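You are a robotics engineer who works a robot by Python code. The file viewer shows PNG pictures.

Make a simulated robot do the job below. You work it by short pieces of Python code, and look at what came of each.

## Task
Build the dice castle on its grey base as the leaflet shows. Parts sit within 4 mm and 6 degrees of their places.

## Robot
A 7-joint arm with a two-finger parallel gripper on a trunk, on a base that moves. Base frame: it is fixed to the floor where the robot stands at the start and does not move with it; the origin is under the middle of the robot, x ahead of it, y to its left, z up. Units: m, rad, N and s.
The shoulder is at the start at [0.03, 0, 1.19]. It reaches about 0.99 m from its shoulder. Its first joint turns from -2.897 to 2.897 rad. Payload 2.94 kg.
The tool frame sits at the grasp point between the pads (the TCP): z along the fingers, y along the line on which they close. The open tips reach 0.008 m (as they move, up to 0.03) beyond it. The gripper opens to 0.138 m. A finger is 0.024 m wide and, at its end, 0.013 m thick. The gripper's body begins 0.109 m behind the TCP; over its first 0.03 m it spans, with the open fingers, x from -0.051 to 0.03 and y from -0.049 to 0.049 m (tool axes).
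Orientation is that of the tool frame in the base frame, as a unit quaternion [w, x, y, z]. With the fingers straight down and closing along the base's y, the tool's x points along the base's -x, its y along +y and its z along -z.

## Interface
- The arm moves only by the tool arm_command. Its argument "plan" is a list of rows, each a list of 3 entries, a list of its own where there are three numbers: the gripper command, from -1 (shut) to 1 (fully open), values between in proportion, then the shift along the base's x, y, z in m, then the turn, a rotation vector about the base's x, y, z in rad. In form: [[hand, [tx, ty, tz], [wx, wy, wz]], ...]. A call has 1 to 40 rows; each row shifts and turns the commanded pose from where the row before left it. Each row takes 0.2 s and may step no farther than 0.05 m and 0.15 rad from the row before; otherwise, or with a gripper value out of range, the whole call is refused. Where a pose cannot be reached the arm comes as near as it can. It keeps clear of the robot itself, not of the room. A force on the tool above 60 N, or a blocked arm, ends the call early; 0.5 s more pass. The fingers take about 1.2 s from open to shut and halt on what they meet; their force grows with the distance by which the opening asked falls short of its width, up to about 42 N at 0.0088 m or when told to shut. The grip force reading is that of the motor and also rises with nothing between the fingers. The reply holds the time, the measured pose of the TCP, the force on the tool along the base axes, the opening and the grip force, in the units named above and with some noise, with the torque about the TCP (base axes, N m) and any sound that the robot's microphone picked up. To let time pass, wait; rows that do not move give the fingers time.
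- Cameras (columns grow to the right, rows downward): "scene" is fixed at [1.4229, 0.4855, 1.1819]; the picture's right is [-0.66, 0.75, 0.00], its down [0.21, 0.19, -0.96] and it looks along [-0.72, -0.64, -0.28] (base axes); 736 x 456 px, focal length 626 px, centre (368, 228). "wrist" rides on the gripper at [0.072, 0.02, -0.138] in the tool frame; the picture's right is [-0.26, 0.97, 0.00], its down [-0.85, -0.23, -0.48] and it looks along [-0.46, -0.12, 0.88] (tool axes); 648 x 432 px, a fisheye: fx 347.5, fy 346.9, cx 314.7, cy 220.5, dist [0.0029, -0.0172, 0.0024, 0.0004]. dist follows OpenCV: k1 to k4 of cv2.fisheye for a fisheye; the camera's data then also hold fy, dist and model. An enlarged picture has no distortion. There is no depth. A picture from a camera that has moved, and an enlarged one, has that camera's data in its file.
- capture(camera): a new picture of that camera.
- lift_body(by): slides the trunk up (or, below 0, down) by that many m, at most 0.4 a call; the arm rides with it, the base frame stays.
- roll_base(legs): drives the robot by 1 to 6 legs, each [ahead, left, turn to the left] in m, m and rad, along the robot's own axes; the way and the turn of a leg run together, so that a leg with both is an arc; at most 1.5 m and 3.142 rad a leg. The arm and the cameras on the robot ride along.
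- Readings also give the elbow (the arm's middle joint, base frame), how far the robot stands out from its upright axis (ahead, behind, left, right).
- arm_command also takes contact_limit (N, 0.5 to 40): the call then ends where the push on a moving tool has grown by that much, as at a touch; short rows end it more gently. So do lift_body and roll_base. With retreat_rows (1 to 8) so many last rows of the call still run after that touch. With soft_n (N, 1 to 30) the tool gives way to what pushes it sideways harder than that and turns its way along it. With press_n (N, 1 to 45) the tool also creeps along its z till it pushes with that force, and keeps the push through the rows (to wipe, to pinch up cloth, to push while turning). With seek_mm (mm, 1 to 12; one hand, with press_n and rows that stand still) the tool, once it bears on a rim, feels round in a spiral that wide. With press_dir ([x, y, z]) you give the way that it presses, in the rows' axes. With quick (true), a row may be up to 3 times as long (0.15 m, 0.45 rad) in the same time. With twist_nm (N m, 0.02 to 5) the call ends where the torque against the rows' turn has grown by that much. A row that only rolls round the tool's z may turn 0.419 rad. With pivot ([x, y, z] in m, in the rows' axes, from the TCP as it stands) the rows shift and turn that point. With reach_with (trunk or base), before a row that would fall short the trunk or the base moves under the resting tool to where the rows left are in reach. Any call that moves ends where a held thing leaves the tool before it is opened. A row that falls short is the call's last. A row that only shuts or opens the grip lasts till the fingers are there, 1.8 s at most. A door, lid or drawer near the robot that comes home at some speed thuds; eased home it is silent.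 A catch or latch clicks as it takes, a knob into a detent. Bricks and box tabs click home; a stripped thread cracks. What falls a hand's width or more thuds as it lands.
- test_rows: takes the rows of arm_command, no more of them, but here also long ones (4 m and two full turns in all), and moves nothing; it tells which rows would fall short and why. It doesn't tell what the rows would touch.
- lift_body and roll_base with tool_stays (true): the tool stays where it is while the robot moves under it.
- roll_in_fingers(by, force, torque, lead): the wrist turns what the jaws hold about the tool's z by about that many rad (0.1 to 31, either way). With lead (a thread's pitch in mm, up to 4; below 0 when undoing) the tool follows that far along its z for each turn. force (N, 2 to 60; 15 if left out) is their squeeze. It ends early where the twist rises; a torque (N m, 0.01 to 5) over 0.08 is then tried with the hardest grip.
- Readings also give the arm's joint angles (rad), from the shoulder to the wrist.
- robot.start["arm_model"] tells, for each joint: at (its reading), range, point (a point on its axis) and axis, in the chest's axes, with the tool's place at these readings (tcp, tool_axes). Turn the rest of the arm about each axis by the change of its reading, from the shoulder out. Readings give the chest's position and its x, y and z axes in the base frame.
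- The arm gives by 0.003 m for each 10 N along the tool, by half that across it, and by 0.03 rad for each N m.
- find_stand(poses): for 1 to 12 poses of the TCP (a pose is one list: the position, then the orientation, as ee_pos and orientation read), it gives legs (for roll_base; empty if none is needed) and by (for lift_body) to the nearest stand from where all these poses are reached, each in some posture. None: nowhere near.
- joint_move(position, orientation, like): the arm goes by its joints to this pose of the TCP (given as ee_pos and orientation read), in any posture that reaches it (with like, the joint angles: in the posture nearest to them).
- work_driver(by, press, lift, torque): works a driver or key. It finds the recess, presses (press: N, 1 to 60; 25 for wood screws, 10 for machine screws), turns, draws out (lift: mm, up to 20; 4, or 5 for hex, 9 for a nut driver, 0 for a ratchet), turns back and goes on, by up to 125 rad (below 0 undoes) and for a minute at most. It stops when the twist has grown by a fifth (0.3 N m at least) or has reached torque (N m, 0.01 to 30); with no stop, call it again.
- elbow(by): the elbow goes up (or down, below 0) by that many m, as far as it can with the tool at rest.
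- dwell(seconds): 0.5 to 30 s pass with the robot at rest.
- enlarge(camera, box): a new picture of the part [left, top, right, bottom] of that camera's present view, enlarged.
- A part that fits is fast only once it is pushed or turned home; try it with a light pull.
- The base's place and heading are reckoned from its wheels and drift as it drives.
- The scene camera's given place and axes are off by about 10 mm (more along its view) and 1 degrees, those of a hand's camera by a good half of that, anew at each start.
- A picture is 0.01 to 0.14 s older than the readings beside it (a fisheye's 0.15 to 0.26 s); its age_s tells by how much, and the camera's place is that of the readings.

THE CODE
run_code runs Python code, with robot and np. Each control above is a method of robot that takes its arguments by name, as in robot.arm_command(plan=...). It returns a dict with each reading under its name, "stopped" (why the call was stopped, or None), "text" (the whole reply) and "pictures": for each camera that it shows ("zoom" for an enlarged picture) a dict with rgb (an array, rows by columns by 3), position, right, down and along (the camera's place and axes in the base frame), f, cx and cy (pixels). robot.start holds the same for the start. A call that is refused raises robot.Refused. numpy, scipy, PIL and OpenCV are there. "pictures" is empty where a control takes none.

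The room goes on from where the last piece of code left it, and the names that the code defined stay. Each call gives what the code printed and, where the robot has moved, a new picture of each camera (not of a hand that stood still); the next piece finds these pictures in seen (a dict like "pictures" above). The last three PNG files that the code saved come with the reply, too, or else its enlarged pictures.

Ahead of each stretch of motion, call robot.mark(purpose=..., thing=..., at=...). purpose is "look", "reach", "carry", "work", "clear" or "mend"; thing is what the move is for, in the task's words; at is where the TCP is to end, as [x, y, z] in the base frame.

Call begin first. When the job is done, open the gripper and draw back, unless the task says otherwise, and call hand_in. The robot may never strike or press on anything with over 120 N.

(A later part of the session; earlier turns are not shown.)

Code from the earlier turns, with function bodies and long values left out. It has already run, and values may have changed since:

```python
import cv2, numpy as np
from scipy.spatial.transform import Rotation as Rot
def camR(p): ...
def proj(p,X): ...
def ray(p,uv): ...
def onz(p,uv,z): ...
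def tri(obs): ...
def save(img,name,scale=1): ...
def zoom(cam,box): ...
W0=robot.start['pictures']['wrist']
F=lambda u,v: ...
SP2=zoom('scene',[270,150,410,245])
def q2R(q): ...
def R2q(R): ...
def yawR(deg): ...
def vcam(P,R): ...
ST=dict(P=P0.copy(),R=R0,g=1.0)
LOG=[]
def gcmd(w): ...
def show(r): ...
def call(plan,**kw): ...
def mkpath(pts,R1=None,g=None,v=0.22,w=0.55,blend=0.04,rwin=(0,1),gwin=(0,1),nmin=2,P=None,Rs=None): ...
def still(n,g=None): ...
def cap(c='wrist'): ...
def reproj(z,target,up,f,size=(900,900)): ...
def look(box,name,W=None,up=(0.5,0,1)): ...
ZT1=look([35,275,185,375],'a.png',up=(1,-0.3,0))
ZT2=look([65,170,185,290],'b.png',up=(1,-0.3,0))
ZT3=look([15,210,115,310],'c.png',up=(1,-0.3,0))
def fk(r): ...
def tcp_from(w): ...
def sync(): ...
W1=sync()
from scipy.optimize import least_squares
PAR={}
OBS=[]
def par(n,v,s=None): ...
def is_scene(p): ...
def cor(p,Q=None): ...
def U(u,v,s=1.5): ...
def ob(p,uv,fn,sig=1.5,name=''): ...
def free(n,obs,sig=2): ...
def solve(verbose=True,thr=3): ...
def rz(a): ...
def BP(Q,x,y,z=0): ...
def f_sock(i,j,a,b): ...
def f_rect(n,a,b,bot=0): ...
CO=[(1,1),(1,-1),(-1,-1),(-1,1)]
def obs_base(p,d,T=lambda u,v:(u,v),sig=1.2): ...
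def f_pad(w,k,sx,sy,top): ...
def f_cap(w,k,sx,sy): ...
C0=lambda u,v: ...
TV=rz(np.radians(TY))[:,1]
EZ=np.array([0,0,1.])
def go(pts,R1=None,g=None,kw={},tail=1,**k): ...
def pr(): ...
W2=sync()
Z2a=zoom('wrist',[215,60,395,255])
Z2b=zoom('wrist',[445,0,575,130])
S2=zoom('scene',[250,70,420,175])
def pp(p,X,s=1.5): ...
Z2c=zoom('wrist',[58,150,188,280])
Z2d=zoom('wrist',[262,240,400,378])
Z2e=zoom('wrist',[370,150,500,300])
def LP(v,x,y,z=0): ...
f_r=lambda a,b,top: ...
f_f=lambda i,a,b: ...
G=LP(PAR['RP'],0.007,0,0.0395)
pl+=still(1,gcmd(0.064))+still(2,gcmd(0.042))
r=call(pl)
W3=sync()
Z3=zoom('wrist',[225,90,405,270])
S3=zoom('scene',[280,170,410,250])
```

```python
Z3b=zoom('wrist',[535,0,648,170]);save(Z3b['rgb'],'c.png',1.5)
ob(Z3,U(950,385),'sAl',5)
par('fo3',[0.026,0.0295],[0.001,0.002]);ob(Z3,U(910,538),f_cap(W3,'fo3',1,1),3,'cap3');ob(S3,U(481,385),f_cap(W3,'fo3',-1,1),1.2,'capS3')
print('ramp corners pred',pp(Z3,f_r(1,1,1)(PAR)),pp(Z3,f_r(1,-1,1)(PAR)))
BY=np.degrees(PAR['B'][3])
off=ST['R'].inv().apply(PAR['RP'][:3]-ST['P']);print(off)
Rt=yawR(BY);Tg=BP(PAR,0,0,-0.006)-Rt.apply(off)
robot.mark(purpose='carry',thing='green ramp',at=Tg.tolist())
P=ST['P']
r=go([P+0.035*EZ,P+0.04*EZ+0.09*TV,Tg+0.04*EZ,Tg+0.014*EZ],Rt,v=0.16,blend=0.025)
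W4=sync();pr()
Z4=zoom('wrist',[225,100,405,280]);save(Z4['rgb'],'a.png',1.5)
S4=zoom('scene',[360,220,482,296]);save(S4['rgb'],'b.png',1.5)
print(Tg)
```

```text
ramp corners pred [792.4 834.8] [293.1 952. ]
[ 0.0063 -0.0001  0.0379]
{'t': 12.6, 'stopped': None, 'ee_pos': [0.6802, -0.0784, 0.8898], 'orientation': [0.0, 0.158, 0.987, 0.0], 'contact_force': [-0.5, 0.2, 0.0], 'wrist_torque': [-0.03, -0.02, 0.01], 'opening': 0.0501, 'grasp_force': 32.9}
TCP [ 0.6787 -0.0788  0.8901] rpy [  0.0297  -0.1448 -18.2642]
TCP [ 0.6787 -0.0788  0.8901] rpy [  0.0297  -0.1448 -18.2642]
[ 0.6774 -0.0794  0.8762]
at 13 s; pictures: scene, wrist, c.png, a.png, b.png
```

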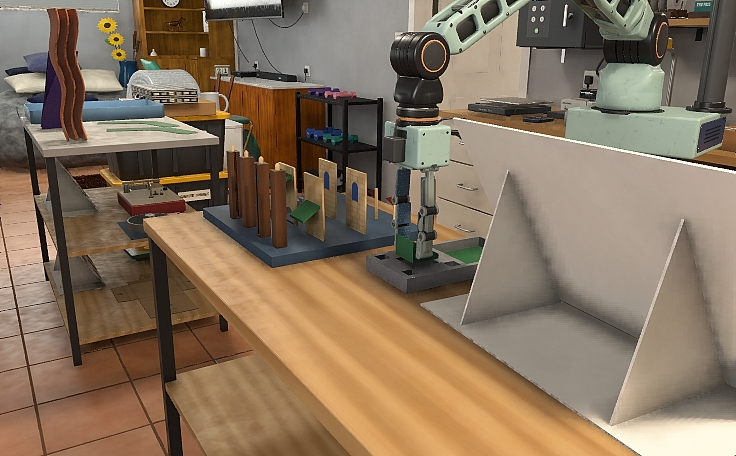

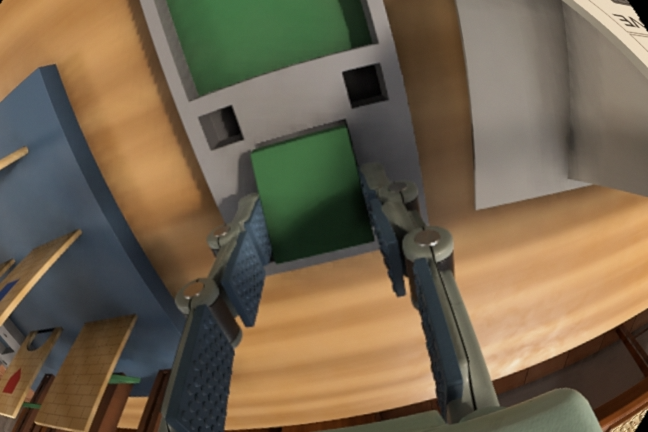

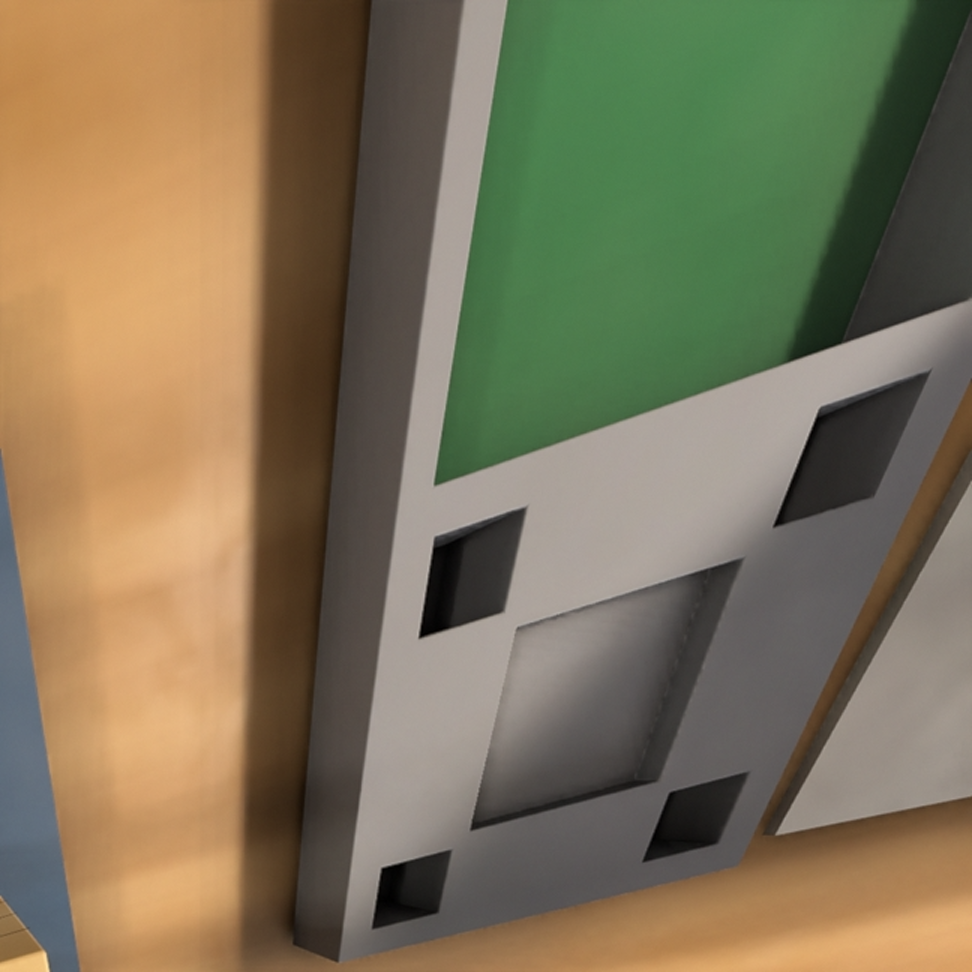

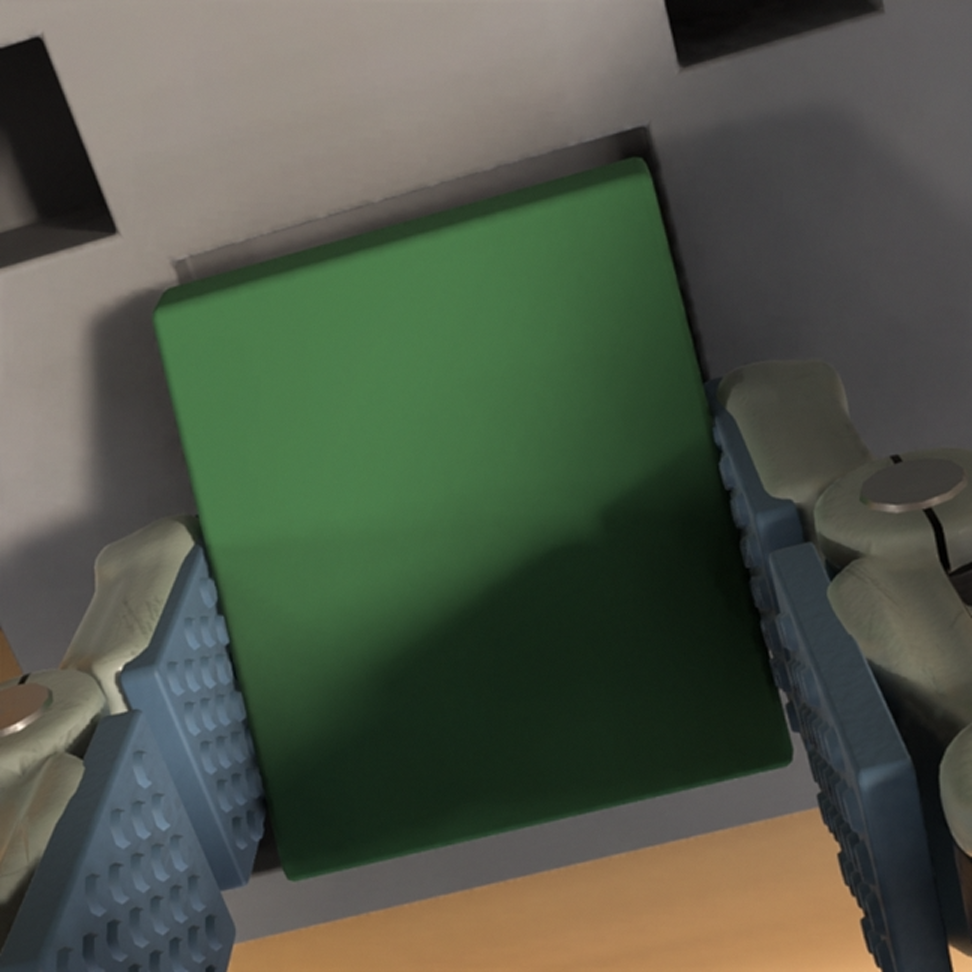

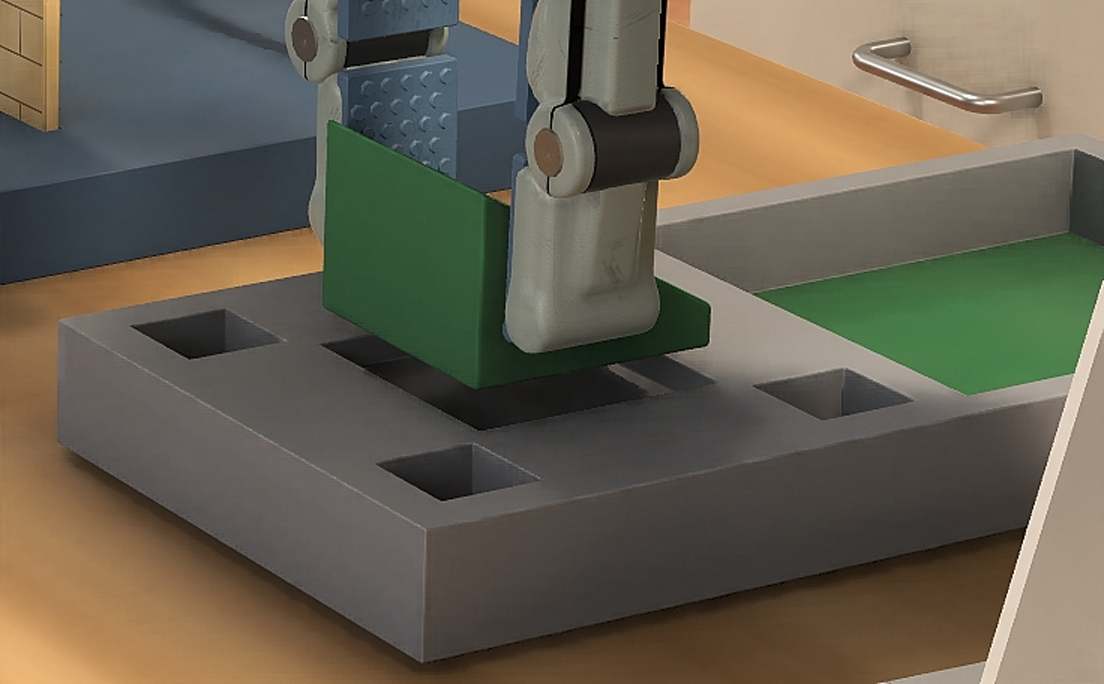

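```python
obs_base(Z3b,{(1,1):[(717,843),(642,862),(672,791),(749,771)],(1,-1):[(439,912),(372,928),(380,868),(451,850)],(-1,-1):[(503,611),(419,638),(434,537),(527,506)],(-1,1):[(875,495),(773,528),(819,408),(931,370)],'rec':[(657,780),(470,830),(516,628),(744,558)],'out':[None,(339,962)],'btr':[None,(434,486)],'bot':[None,(293,945)]},U,1.5)
obs_base(Z4,{(-1,-1):[(118,233),None,None,(43,34)],(-1,1):[(885,10),(679,70)],'rec':[None,None,(173,260),(650,124)]},U,1.5)
obs_base(S4,{'out':[(425,528),(59,321)],'bot':[(423,663),(58,443)],(1,1):[(443,501),(377,463),(472,443),(541,479)],(1,-1):[(192,360),(131,326),(224,309),(286,341)],(-1,1):[(824,420),(752,386),(845,368),(915,401)],'rec':[(482,430),(320,344),None,(719,381)]},U)
par('RH',[0.672,-0.077,0.852,-0.317])
f_h=lambda a,b,top:(lambda Q:LP(Q['RH'],a*Q['rd'][0],b*Q['rd'][1],top*Q['rd'][2 if a>0 else 3]))
for s,uv in [((1,1,1),(794,763)),((1,-1,1),(287,882)),((-1,-1,1),(152,315)),((-1,-1,0),(163,289)),((-1,1,0),(643,154))]: ob(Z4,U(*uv),f_h(*s),2,'rampH')
for s,uv in [((1,1,1),(488,198)),((1,1,0),(478,389)),((-1,1,0),(709,346)),((-1,1,1),(711,306)),((1,-1,1),(328,120)),((1,-1,0),(323,307))]: ob(S4,U(*uv),f_h(*s),1.2,'rampHS')
ob(S4,U(548,152),f_cap(W4,'fo3',-1,1),1.2,'capS4');ob(S4,U(304,40),f_cap(W4,'fo3',-1,-1),1.2,'capS4')
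solve()
for n in ('B','sock','rec','RH','rd','fo3','tz'): print(n,PAR[n],ST['sd'][n])
def inB(X): return rz(PAR['B'][3]).T@(np.array(X)[:3]-PAR['B'][:3])
print(inB(PAR['RH']),inB(ST['P']))
```

```text
rms 1.1917119103749814
  out roofT [734. 804.] [6.8505 0.1681]
  out padS [300.5    401.1667] [-7.4481 -0.0483]
  out sAl [633.1667 256.5   ] [-2.1545 19.514 ]
  out base((1, 1), -1, -1) [447.8333 527.1667] [-5.2693  2.9294]
  out base((-1, -1), -1, 1) [351.1667 337.1667] [-4.4689  4.6643]
  out base((-1, 1), 1, 1) [583.1667 329.8333] [-6.3415  4.6762]
  out base((-1, 1), 1, -1) [515.1667 351.8333] [-4.7104  3.5084]
  out base((-1, 1), -1, -1) [545.8333 271.8333] [-4.7006  4.5473]
  out base((-1, 1), -1, 1) [620.5 246.5] [-6.6814  5.4132]
  out base('rec', -1, 1) [495.8333 371.8333] [-5.1962  3.0769]
  out base((-1, -1), 1, 1) [ 78.5    155.1667] [-5.8135  0.269 ]
  out base((-1, -1), -1, 1) [28.5 22.5] [-7.3301  1.0138]
  out base((-1, 1), 1, 1) [589.8333   6.5   ] [-7.5333 -0.0369]
  out base((-1, 1), 1, -1) [452.5  46.5] [-5.9972 -0.34  ]
  out base('rec', -1, -1) [115.1667 173.1667] [-5.6427  0.938 ]
  out base('rec', -1, 1) [433.1667  82.5   ] [-8.9497  0.7462]
wt [0.0018 0.0013 0.0024] [0.0002 0.0002 0.0009]
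wr [0.0046 0.002  0.0097] [0.0006 0.0005 0.0003]
st [ 0.0137  0.0056 -0.0013] [0.0012 0.0009 0.0015]
sr [ 0.01    0.0054 -0.0015] [0.0009 0.001  0.0011]
B [ 0.6706 -0.0762  0.8444 -0.3146] [0.0002 0.0002 0.0009 0.0008]
sock [0.0401 0.04   0.0102] [0.0001 0.0001 0.    ]
rec [ 0.0254 -0.0255  0.0254] [0.0002 0.0002 0.0001]
RH [ 0.6712 -0.0763  0.8515 -0.3184] [0.0002 0.0002 0.0009 0.0039]
rd [0.0246 0.0249 0.0353 0.0073] [0.0001 0.0001 0.0003 0.0003]
fo3 [0.0255 0.0298] [0.0003 0.0009]
tz [0.8392] [0.0009]
[0.0007 0.     0.0071] [0.0085 0.     0.0457]
at 13 s; pictures: none, as the robot has not moved
```

```python
STOPS=[]
def stop_of(p):
    if 'stop' in p: return p['stop']
    for i,(pos,P,R) in reversed(list(enumerate(STOPS))):
        if np.linalg.norm(pos-p['position'])<0.0004: p['stop']=i;return i
    P,R=tcp_from(p);STOPS.append((p['position'].copy(),P,R.as_matrix()));i=len(STOPS)-1
    par('d%d'%i,np.zeros(6),[0.0005]*3+[0.0015]*3);p['stop']=i;return i
for w in (W0,W1,W2,W3,W4): stop_of(w)
for z in (ZT1,ZT2,ZT3): z['stop']=1;print(z['position'],W1['position'])
def rv2m(v): return cv2.Rodrigues(np.asarray(v,float))[0]
def pose(i,Q=None):
    Q=Q or PAR;_,P,M=STOPS[i];d=Q['d%d'%i];return P+d[:3],rv2m(d[3:])@M
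def cor(p,Q=None):
    q=dict(p);M=camR(p)
    if is_scene(p):
        Q=Q or PAR;q['position']=p['position']+Q['st'];M=M@rv2m(Q['sr']).T
    else:
        i=stop_of(p);Q=Q or PAR;_,Pn,Mn=STOPS[i];P,Mt=pose(i,Q)
        q['position']=P+Mt@(Mn.T@(p['position']-Pn)+Q['wt']);M=M@(Mt@rv2m(Q['wr'])@Mn.T).T
    q['right'],q['down'],q['along']=M;return q
def ride(fn,i):
    _,Pn,Mn=STOPS[i]
    def f(Q):
        P,M=pose(i,Q);return P+M@(Mn.T@(fn(Q)-Pn))
    return f
m={'pad':1,'cap':1,'padS':1,'capS':1,'pad0':0,'cap0':0,'pad2':2,'cap2':2,'padS2':2,'capS2':2,'cap3':3,'capS3':3,'capS4':4}
for j,o in enumerate(OBS):
    if not is_scene(o[0]): stop_of(o[0])
    if o[4] in m: OBS[j]=(o[0],o[1],ride(o[2],m[o[4]]),o[3],o[4])
ob(Z4,U(912,484),ride(f_cap(W4,'fo3',1,1),4),3,'cap4')
print(len(STOPS));solve()
for n in ['B','sock','rec','RH','rd','fo3','tz']+['d%d'%i for i in range(len(STOPS))]: print(n,PAR[n],ST['sd'][n])
print(inB(PAR['RH']),inB(ST['P']))
for r,w in zip([robot.start]+LOG,(W0,W1,W2,W3,W4)):
    P,R=fk(r);Pc,Rc=tcp_from(w);print('fk-cam',P-Pc,(R*Rc.inv()).as_rotvec(),'meas-cam',np.array(r['ee_pos'])-Pc,(q2R(r['orientation'])*Rc.inv()).as_rotvec(),r['chest position'],r['robot x, y, heading'])
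```

```text
[0.3938 0.0313 1.2862] [0.3927 0.0319 1.2878]
[0.3938 0.0313 1.2862] [0.3927 0.0319 1.2878]
[0.3938 0.0313 1.2862] [0.3927 0.0319 1.2878]
5
rms 0.5657881191003628
  out padS [300.5    401.1667] [-6.8422 -0.6527]
wt [0.0013 0.0011 0.0031] [0.0003 0.0002 0.0009]
wr [0.0037 0.0029 0.0092] [0.0012 0.0014 0.0014]
st [ 0.0139  0.004  -0.0007] [0.0017 0.0017 0.0016]
sr [ 0.0104  0.0048 -0.0032] [0.001  0.0012 0.0018]
B [ 0.6706 -0.0759  0.8444 -0.3151] [0.0004 0.0004 0.0009 0.0016]
sock [0.04   0.04   0.0102] [0.0001 0.0001 0.    ]
rec [ 0.0253 -0.0254  0.0254] [0.0002 0.0001 0.0001]
RH [ 0.6706 -0.0768  0.8513 -0.3163] [0.0004 0.0004 0.0009 0.0042]
rd [0.0246 0.0247 0.0353 0.0073] [0.0001 0.0001 0.0003 0.0003]
fo3 [0.0254 0.0298] [0.0003 0.0008]
tz [0.839] [0.001]
d0 [ 0.0004 -0.0001  0.0003  0.0002 -0.0017 -0.0004] [0.0005 0.0004 0.0005 0.0013 0.0015 0.0011]
d1 [-0.0005  0.0002  0.0004 -0.0005 -0.0011 -0.0009] [0.0005 0.0004 0.0004 0.0011 0.0013 0.0012]
d2 [ 0.      0.0006 -0.0005  0.0021  0.001   0.0003] [0.0004 0.0004 0.0004 0.0011 0.0012 0.0009]
d3 [ 0.0006 -0.0001 -0.0001 -0.0005  0.0007 -0.0002] [0.0004 0.0004 0.0004 0.0012 0.0013 0.0011]
d4 [-0.0006 -0.0006 -0.0001 -0.0003  0.0002  0.0004] [0.0004 0.0004 0.0003 0.0014 0.0015 0.0013]
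[ 0.0002 -0.0008  0.0068] [ 0.0085 -0.0002  0.0456]
fk-cam [ 0.0001 -0.0003  0.0002] [-0.0014  0.0002  0.0002] meas-cam [ 0.0027 -0.0001  0.0003] [-0.0028 -0.003  -0.0003] [-0.0013, -0.0005, 1.1896] [-0.002, 0.0002, 0.003]
fk-cam [ 0.0002  0.0004 -0.0009] [-0.0001  0.0021  0.0019] meas-cam [ 0.0026  0.0014 -0.001 ] [-0.0021  0.0027  0.0001] [-0.0012, -0.0005, 1.1896] [-0.002, 0.0002, 0.003]
fk-cam [-0.0001  0.0008  0.0001] [ 0.0017  0.0009 -0.0003] meas-cam [0.0003 0.0008 0.    ] [-0.0001  0.004  -0.0033] [-0.0015, -0.0005, 1.1896] [-0.002, 0.0002, 0.003]
fk-cam [0.0019 0.0007 0.0002] [-0.     -0.0012  0.0008] meas-cam [0.0024 0.0011 0.0008] [ 0.0008 -0.0009  0.0023] [-0.0013, -0.0005, 1.1896] [-0.002, 0.0002, 0.003]
fk-cam [ 0.0005 -0.0002  0.0007] [ 0.0009 -0.0003 -0.0027] meas-cam [ 0.0015  0.0004 -0.0003] [0.0003 0.0026 0.0013] [-0.0012, -0.0005, 1.1897] [-0.002, 0.0002, 0.003]
at 13 s; pictures: none, as the robot has not moved
```

```python
def dB(u,v,z): return rz(PAR['B'][3])@np.array([u,v,z])
g=ST['g']
r=call([[g,dB(-0.0002,0.0008,-0.004),np.zeros(3)]]+[[g,dB(0,0,-0.0025),np.zeros(3)]]*4+still(2),contact_limit=4);show(r);W5=sync();pr();print(inB(ST['P']),r['text'])
S5=zoom('scene',[360,220,482,296]);save(S5['rgb'],'b.png',1.5)
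```

```text
{'t': 14.1, 'stopped': "stopped in row 5: the force on the tool changed by as much as was asked; the commanded pose now lies on the row's line, as far along as the tool got", 'ee_pos': [0.6787, -0.0774, 0.8839], 'orientation': [0.0, 0.158, 0.987, 0.0], 'contact_force': [-0.1, -0.3, 0.2], 'wrist_torque': [0.03, 0.0, -0.03], 'opening': 0.0501, 'grasp_force': 32.5}
TCP [ 0.6773 -0.0778  0.8826] rpy [ -0.0835  -0.1397 -18.369 ]
[0.0069 0.0003 0.0382] t: 14.1
ee_pos: [0.6787, -0.0774, 0.8839]
orientation: [0.0, 0.158, 0.987, 0.0]
contact_force: [-0.1, -0.3, 0.2]
wrist_torque: [0.03, 0.0, -0.03]
opening: 0.0501
grasp_force: 32.5
joint angles: [-0.024, 1.147, -0.304, 1.009, 0.325, 1.028, 0.044]
elbow: [0.3694, -0.0026, 1.3094]
joints allow a turn about the tool's z of: [3.142, -3.491]
trunk travel left (down, up): [-0.41, 0.043]
robot x, y, heading: [-0.002, 0.0002, 0.003]
stands out: [0.733, 0.283, 0.283, 0.283]
chest position: [-0.0012, -0.0005, 1.1897]
chest axes: [[1.0, 0.0, -0.0001], [0.0, 1.0, 0.0], [0.0001, 0.0, 1.0]]
stopped in row 5: the force on the tool changed by as much as was asked; the commanded pose now lies on the row's line, as far along as the tool got
at 14 s; pictures: scene, wrist, b.png
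```

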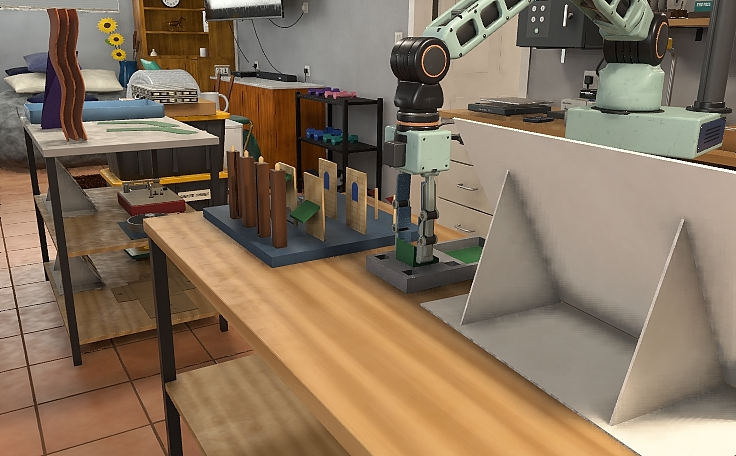

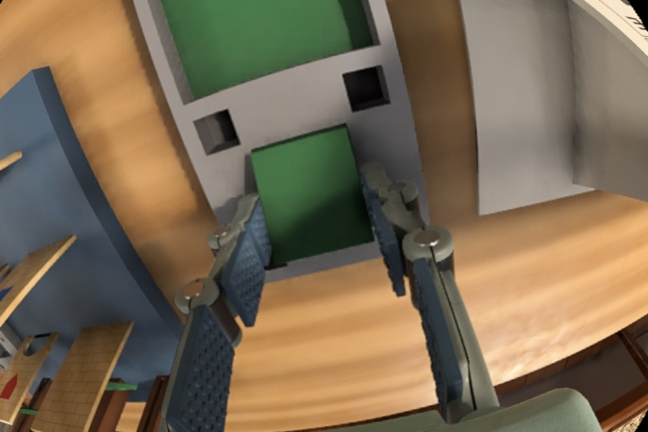

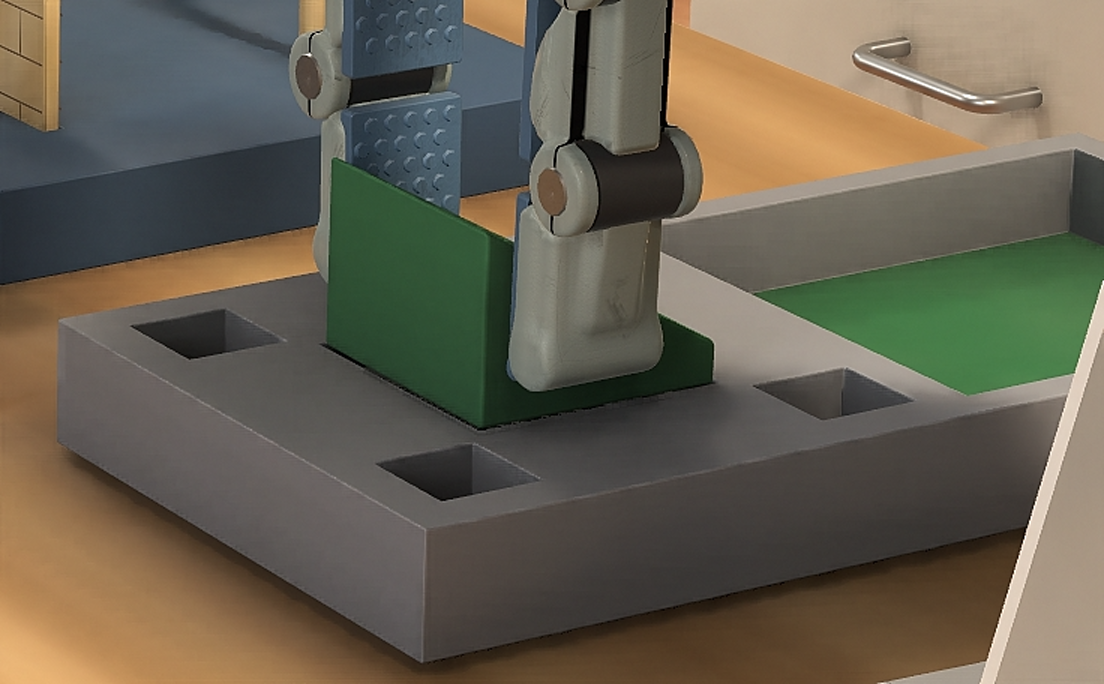

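```python
from scipy.ndimage import map_coordinates, gaussian_filter
def edgepts(p,pc,segs,rad=8,step=10,thr=2.0,trim=0.12):
    img=gaussian_filter(p['rgb'].astype(np.float32),(1,1,0));H,Wd=img.shape[:2];out=[]
    for si,(A,B) in enumerate(segs):
        a,b=proj(pc,np.array([A,B]));L=np.linalg.norm(b-a)
        if L<8 or L>5000: continue
        t=(b-a)/L;n=np.array([-t[1],t[0]]);ss=np.arange(-rad,rad+.01,0.5)
        for s in np.linspace(trim,1-trim,int(np.clip(L/step,3,30))):
            c=proj(pc,A+(B-A)*s)
            if not(rad+3<c[0]<Wd-rad-3 and rad+3<c[1]<H-rad-3): continue
            g=c+ss[:,None,None]*n+np.arange(-3,4)[None,:,None]*t
            pf=np.stack([map_coordinates(img[...,k],[g[...,1],g[...,0]],order=1).mean(1) for k in range(3)],1)
            d=np.linalg.norm(pf[2:]-pf[:-2],axis=1);d=gaussian_filter(d,1);k=int(np.argmax(d*(1-0.3*(ss[1:-1]/rad)**2)))
            if k<1 or k>len(d)-2 or d[k]<thr: continue
            den=d[k-1]-2*d[k]+d[k+1];o=ss[k+1]+(np.clip(0.25*(d[k-1]-d[k+1])/den,-.5,.5) if den<0 else 0)
            out.append((si,s,c+o*n,n))
    return out
def fitmodel(views,x0,sig,rads=(14,7,4),name=None,thr=2.0):
    # views: list of (picture, corrected cam, segfn(x))
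    x=np.array(x0,float);x0=x.copy();sig=np.array(sig,float)
    for rad in rads:
        E=[]
        for p,pc,fn in views:
            e=edgepts(p,pc,fn(x),rad,thr=thr);E.append([np.array([q[k] for q in e]) for k in range(4)])
        def res(x):
            r=[]
            for (p,pc,fn),(si,s,uv,n) in zip(views,E):
                if len(si)==0: continue
                S=np.array(fn(x));X=S[si,0]+(S[si,1]-S[si,0])*s[:,None];r.append(((proj(pc,X)-uv)*n).sum(1)/2.0)
            return np.concatenate(r)
        c=max(rad/8,0.5)
        for it in range(4):
            w=1/np.sqrt(1+(res(x)/c)**2)
            so=least_squares(lambda x:np.r_[res(x)*w,(x-x0)/sig],x,x_scale=sig,max_nfev=5);x=so.x
    r=res(x)*2;sd=np.sqrt(np.diag(np.linalg.inv(so.jac.T@so.jac)))
    print('edges',len(r),'inl',int((abs(r)<1.2).sum()),'med',round(float(np.median(abs(r))),2))
    if name:
        ims=[]
        for p,pc,fn in views:
            im=cv2.resize(p['rgb'],None,fx=1.5,fy=1.5,interpolation=cv2.INTER_CUBIC)
            for A,B in fn(x):
                for s in np.linspace(0,1,12):
                    c=(proj(pc,A+(B-A)*s)+.5)*1.5-.5
                    if np.abs(c).max()<4000: cv2.circle(im,(int(round(c[0])),int(round(c[1]))),1,(255,0,0),-1)
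            ims.append(im)
        for im,nm in zip(ims,name): save(im,nm)
    return x,sd
def loop(P): return [(P[i],P[(i+1)%len(P)]) for i in range(len(P))]
def base_segs(socks=((-1,1),(-1,-1)),extra=True):
    S=[]
    for k in socks: S+=loop([f_sock(*k,a,b)(PAR) for a,b in CO])
    if extra:
        t=PAR['btr'];o=PAR['out'];S+=[(BP(PAR,t[0],-t[2]),BP(PAR,t[0],t[2]))]
        for b in (1,-1): S+=[(BP(PAR,t[0],b*t[2]),BP(PAR,t[0]-0.06,b*t[2])),(BP(PAR,-0.12,b*o[2]),BP(PAR,-0.01,b*o[2]))]
    return np.array(S)
def moved(S,x,c): return (S-c)@rv2m(x[3:6]).T+c+x[:3]
def localize(z,segs=None,name=None,sig=[0.001]*3+[0.002]*3,rads=(14,7,4)):
    # sets this stop's pose error from the base's edges
    zs=z if isinstance(z,list) else [z]
    i=stop_of(zs[0]);PAR['d%d'%i]=np.zeros(6);S=base_segs() if segs is None else segs;c=STOPS[i][1]
    x,sd=fitmodel([(q,cor(q),lambda x:moved(S,x,c)) for q in zs],np.zeros(6),sig,name=name,rads=rads)
    PAR['d%d'%i]=-x;print('pose err',-x,'sd',sd);return i
Z5=zoom('wrist',[180,40,420,280]);i5=localize(Z5,name=['a.png'])
P4,M4=pose(4);rl=M4.T@(PAR['RH'][:3]-P4);P5,M5=pose(i5)
print(inB(P5+M5@rl),np.degrees(PAR['RH'][3]-PAR['B'][3]),Rot.from_matrix(M5@M4.T).as_rotvec(degrees=True))
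z=zoom('wrist',[240,105,360,185]);save(z['rgb'],'b.png',1.5)
```

```text
edges 136 inl 136 med 0.36
pose err [ 0.0004 -0.0007  0.0002  0.0001 -0.0002  0.0001] sd [0.0001 0.0001 0.0002 0.0019 0.002  0.0012]
[-0.0004 -0.0001 -0.0003] -0.06987801281295983 [-0.0803  0.0215 -0.1237]
at 14 s; pictures: a.png, b.png
```

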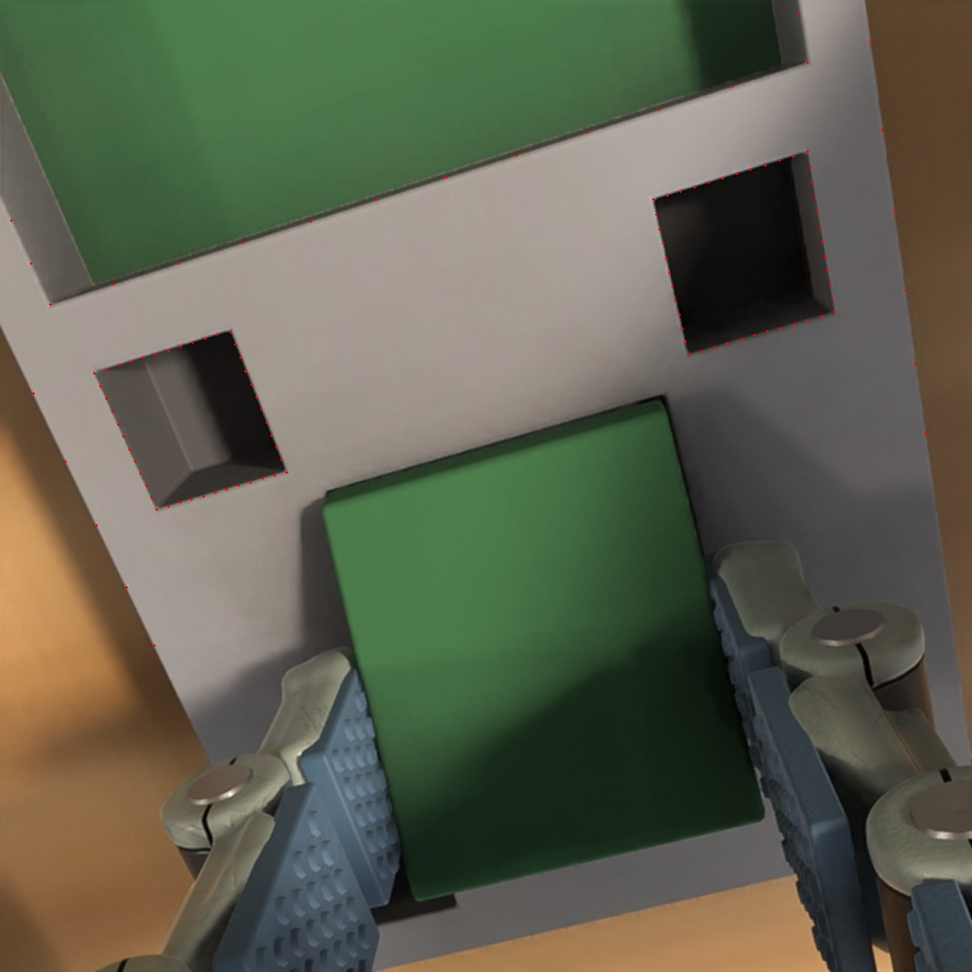

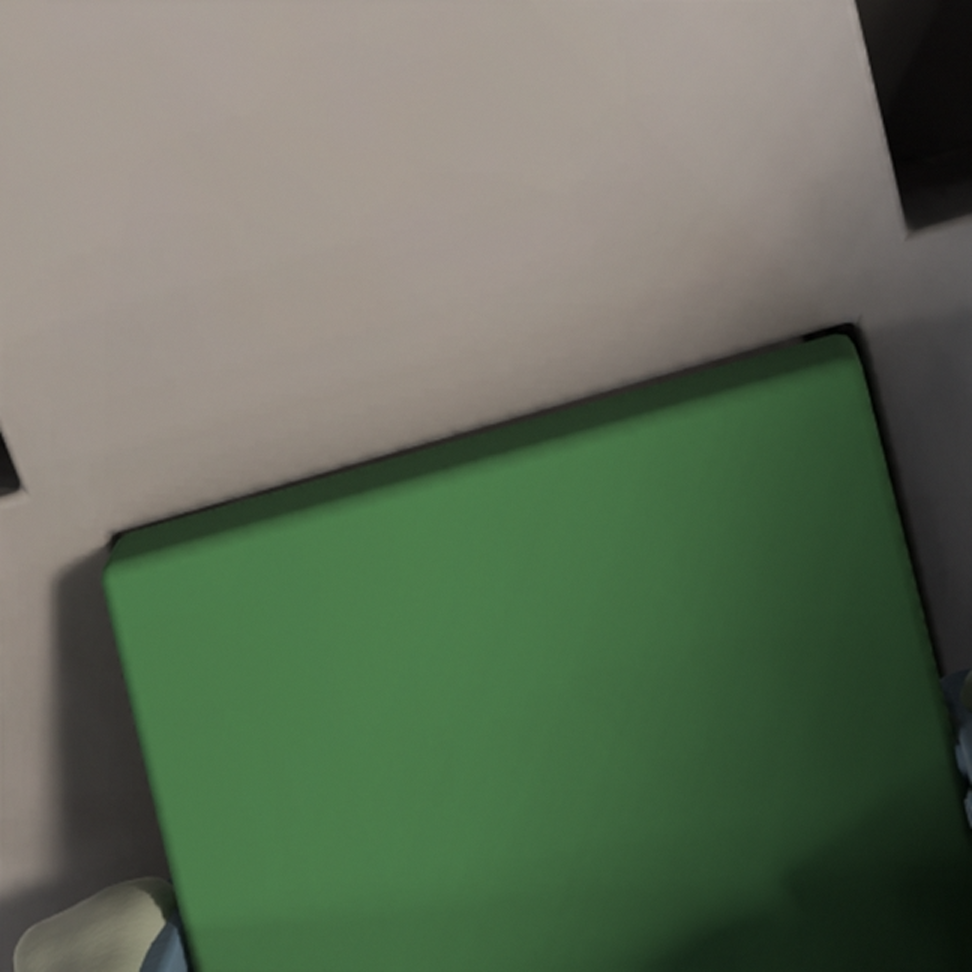

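```python
Z3v=np.zeros(3)
r=call([[g,dB(0.0003,0.0001,0),[0,0,np.radians(0.4)]]]+still(1)+[[g,dB(0,0,-0.0015),Z3v]]*5+still(2),contact_limit=5);show(r);W6=sync();pr()
Z6=zoom('wrist',[180,40,420,280]);i=localize(Z6);P5,M5=pose(i);print(inB(P5+M5@rl))
z=zoom('wrist',[240,105,360,185]);save(z['rgb'],'a.png',1.5)
S5=zoom('scene',[360,220,482,296]);save(S5['rgb'],'b.png',1.5)
```

```text
{'t': 16.3, 'stopped': "stopped in row 9: the force on the tool changed by as much as was asked; the commanded pose now lies on the row's line, as far along as the tool got", 'ee_pos': [0.68, -0.0774, 0.8787], 'orientation': [0.001, 0.156, 0.988, 0.001], 'contact_force': [-0.4, -0.6, 0.4], 'wrist_torque': [0.04, 0.03, -0.02], 'opening': 0.0501, 'grasp_force': 33.3}
TCP [ 0.6778 -0.078   0.878 ] rpy [  0.1051  -0.0263 -17.8637]
edges 134 inl 134 med 0.44
pose err [ 0.0005 -0.0007 -0.0005  0.0001 -0.0003 -0.0003] sd [0.0001 0.0001 0.0002 0.0019 0.002  0.0012]
[ 0.0001 -0.     -0.0056]
at 16 s; pictures: scene, wrist, a.png, b.png
```

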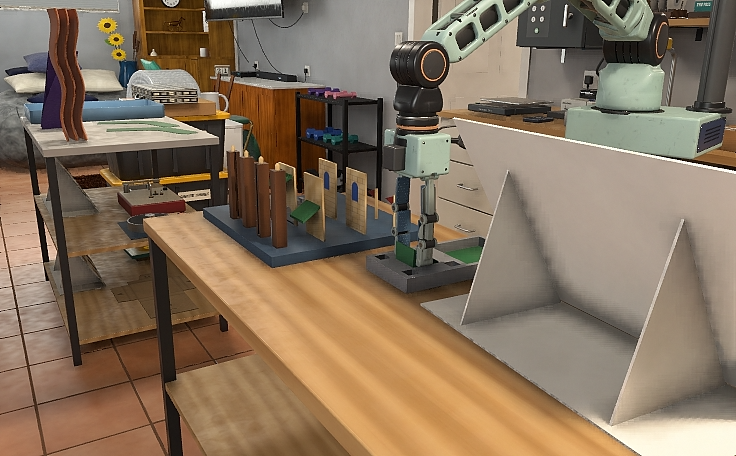

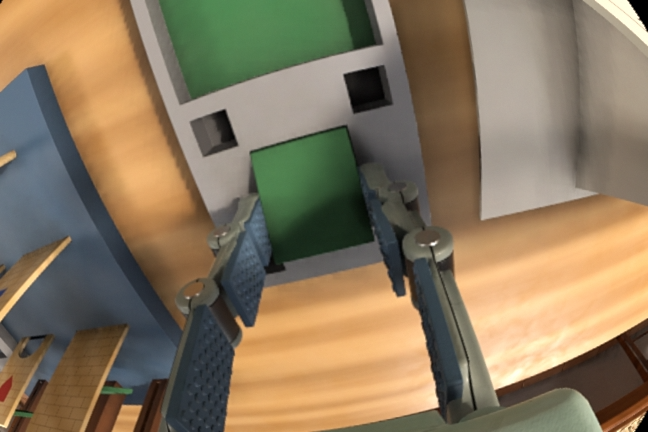

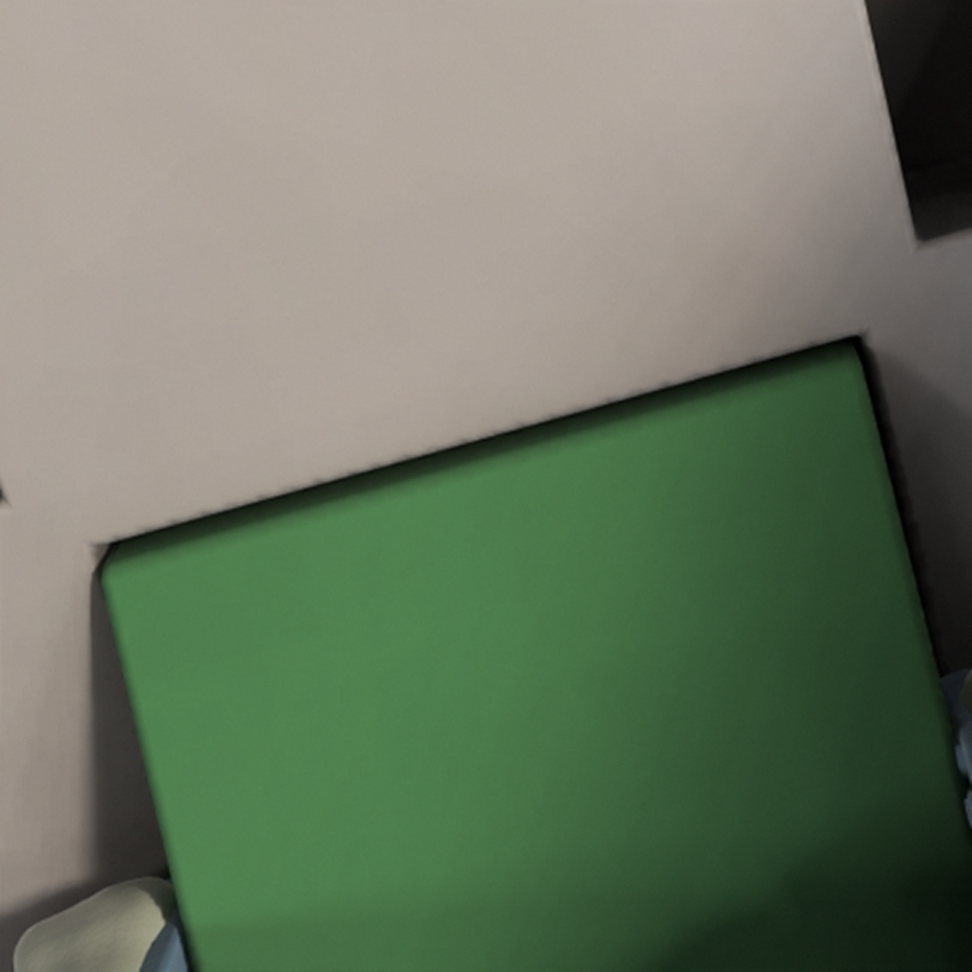

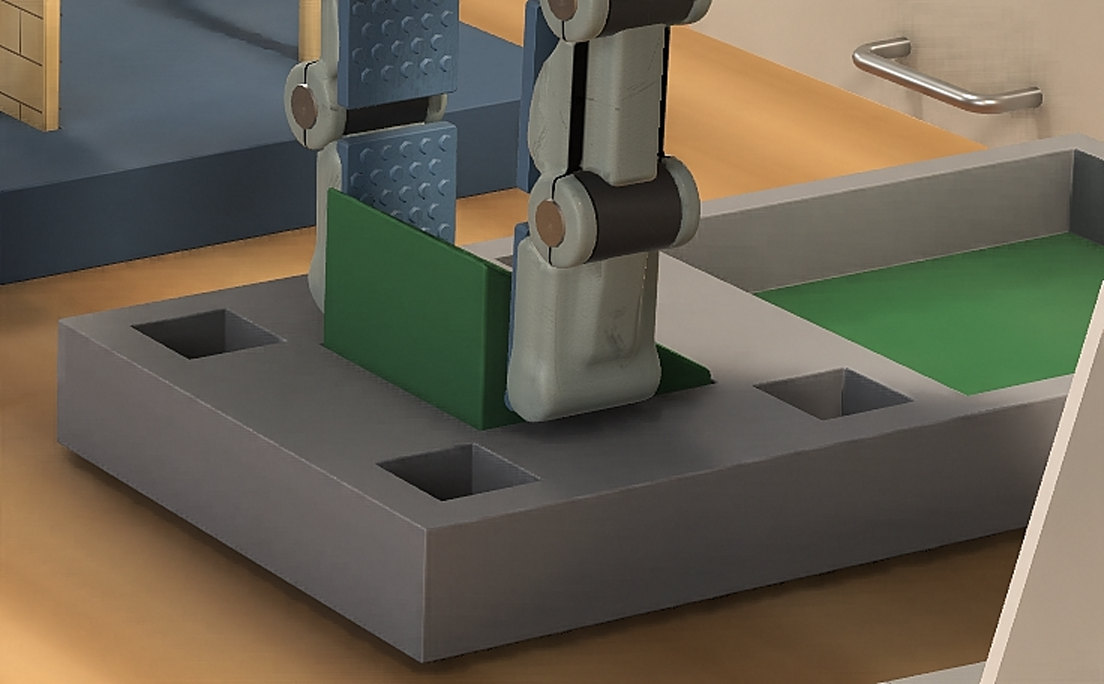

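```python
def setpose(i):
    P,M=pose(i);ST['P']=P.copy();ST['R']=Rot.from_matrix(M)
setpose(i)
def call(plan,**kw):
    r=robot.arm_command(plan=[[float(g),[float(x) for x in t],[float(x) for x in w]] for g,t,w in plan],**kw)
    ST['r']=r;LOG.append(r);show(r);w=cap();Pc,Rc=tcp_from(w);ST['w']=w
    if r['stopped'] is None:
        for g,t,wv in plan: ST['P']=ST['P']+t;ST['R']=Rot.from_rotvec(wv)*ST['R']
        ST['g']=plan[-1][0]
    else:
        import re
        mm=re.search(r'row (\d+)',r['stopped']);k=int(mm.group(1)) if mm else len(plan)
        best=(np.linalg.norm(ST['P']-Pc),ST['P'],ST['R']);P=ST['P'];R=ST['R']
        for g,t,wv in plan[:k]:
            for s in np.linspace(0.1,1,10):
                X=P+np.array(t)*s;dd=np.linalg.norm(X-Pc)
                if dd<=best[0]: best=(dd,X,Rot.from_rotvec(np.array(wv)*s)*R)
            P=P+t;R=Rot.from_rotvec(wv)*R;ST['g']=g
        ST['P'],ST['R']=best[1:]
    pr();print('cam-cmd',Pc-ST['P'],(Rc*ST['R'].inv()).as_rotvec(degrees=True),'fk-cmd',fk(r)[0]-ST['P'])
    for l in r['text'].split('\n'):
        if 'mean' in l or 'sound' in l or 'heard' in l: print(l)
    return r
def go(pts,R1=None,g=None,kw={},tail=1,pre=[],**k):
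    g0=ST['g']
    if pre: ST['g']=pre[-1][0]
    pl=mkpath(pts,R1,g,**k);ST['g']=g0; pl=pre+pl+still(tail,pl[-1][0]); return call(pl,**kw)
def newstop():
    w=cap();P,R=tcp_from(w);STOPS.append((w['position'].copy(),P,R.as_matrix()));i=len(STOPS)-1
    d0=np.r_[(ST['P']-P)*0.5,(ST['R']*R.inv()).as_rotvec()*0.5]
    par('d%d'%i,d0,[0.0005]*3+[0.0015]*3);w['stop']=i;ST['i']=i;return w
def wz(box,name=None):
    z=zoom('wrist',box);z['stop']=ST['i']
    if np.linalg.norm(z['position']-STOPS[ST['i']][0])>0.0003: print('camera moved',z['position']-STOPS[ST['i']][0])
    if name: save(z['rgb'],name,1.5)
    return z
def sz(box,name=None):
    z=zoom('scene',box)
    if name: save(z['rgb'],name,1.5)
    return z
d=PAR['peg1']-PAR['peg4'];TY=np.degrees(np.arctan2(-d[0],d[1]));TU=rz(np.radians(TY))[:,0];TV=rz(np.radians(TY))[:,1];BY=np.degrees(PAR['B'][3]);print(TY,BY,PAR['peg1'])
P=ST['P'].copy();H=PAR['peg1'].copy();H[2]=1.03
robot.mark(purpose='clear',thing='green ramp',at=(P+0.05*EZ).tolist())
go([P+0.05*EZ],pre=still(2,gcmd(0.062)),tail=0,v=0.15)
robot.mark(purpose='reach',thing='first corner post',at=[H[0],H[1],0.976])
go([P+0.15*EZ-0.05*TV,H],yawR(TY),gcmd(0.04),blend=0.08)
W7=newstop();Z7=wz([235,130,395,290],'a.png');S7=sz([215,120,345,265],'b.png')
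```

```text
-16.636610562278964 -18.053914728825752 [ 0.7625 -0.3036  0.9842]
{'t': 18.0, 'stopped': None, 'ee_pos': [0.6817, -0.076, 0.9268], 'orientation': [0.001, 0.155, 0.988, 0.001], 'contact_force': [-0.1, -0.6, -0.5], 'wrist_torque': [0.0, 0.05, 0.01], 'opening': 0.0615, 'grasp_force': 0.1}
TCP [ 0.6783 -0.0787  0.9275] rpy [  0.1174  -0.039  -17.8793]
cam-cmd [0.0015 0.0014 0.0009] [-0.1124 -0.0358  0.0453] fk-cmd [0.0013 0.0013 0.0001]
{'t': 19.9, 'stopped': None, 'ee_pos': [0.7046, -0.1976, 1.0276], 'orientation': [-0.003, 0.151, 0.989, 0.001], 'contact_force': [-0.2, -0.1, -0.1], 'wrist_torque': [0.03, -0.01, -0.02], 'opening': 0.0467, 'grasp_force': 0.1}
TCP [ 0.7625 -0.3036  1.03  ] rpy [  0.       0.     -16.6366]
cam-cmd [-0.0591  0.1057 -0.0012] [ 0.005   0.0911 -0.627 ] fk-cmd [-0.0585  0.1052 -0.0009]
at 20 s; pictures: scene, wrist, a.png, b.png
```

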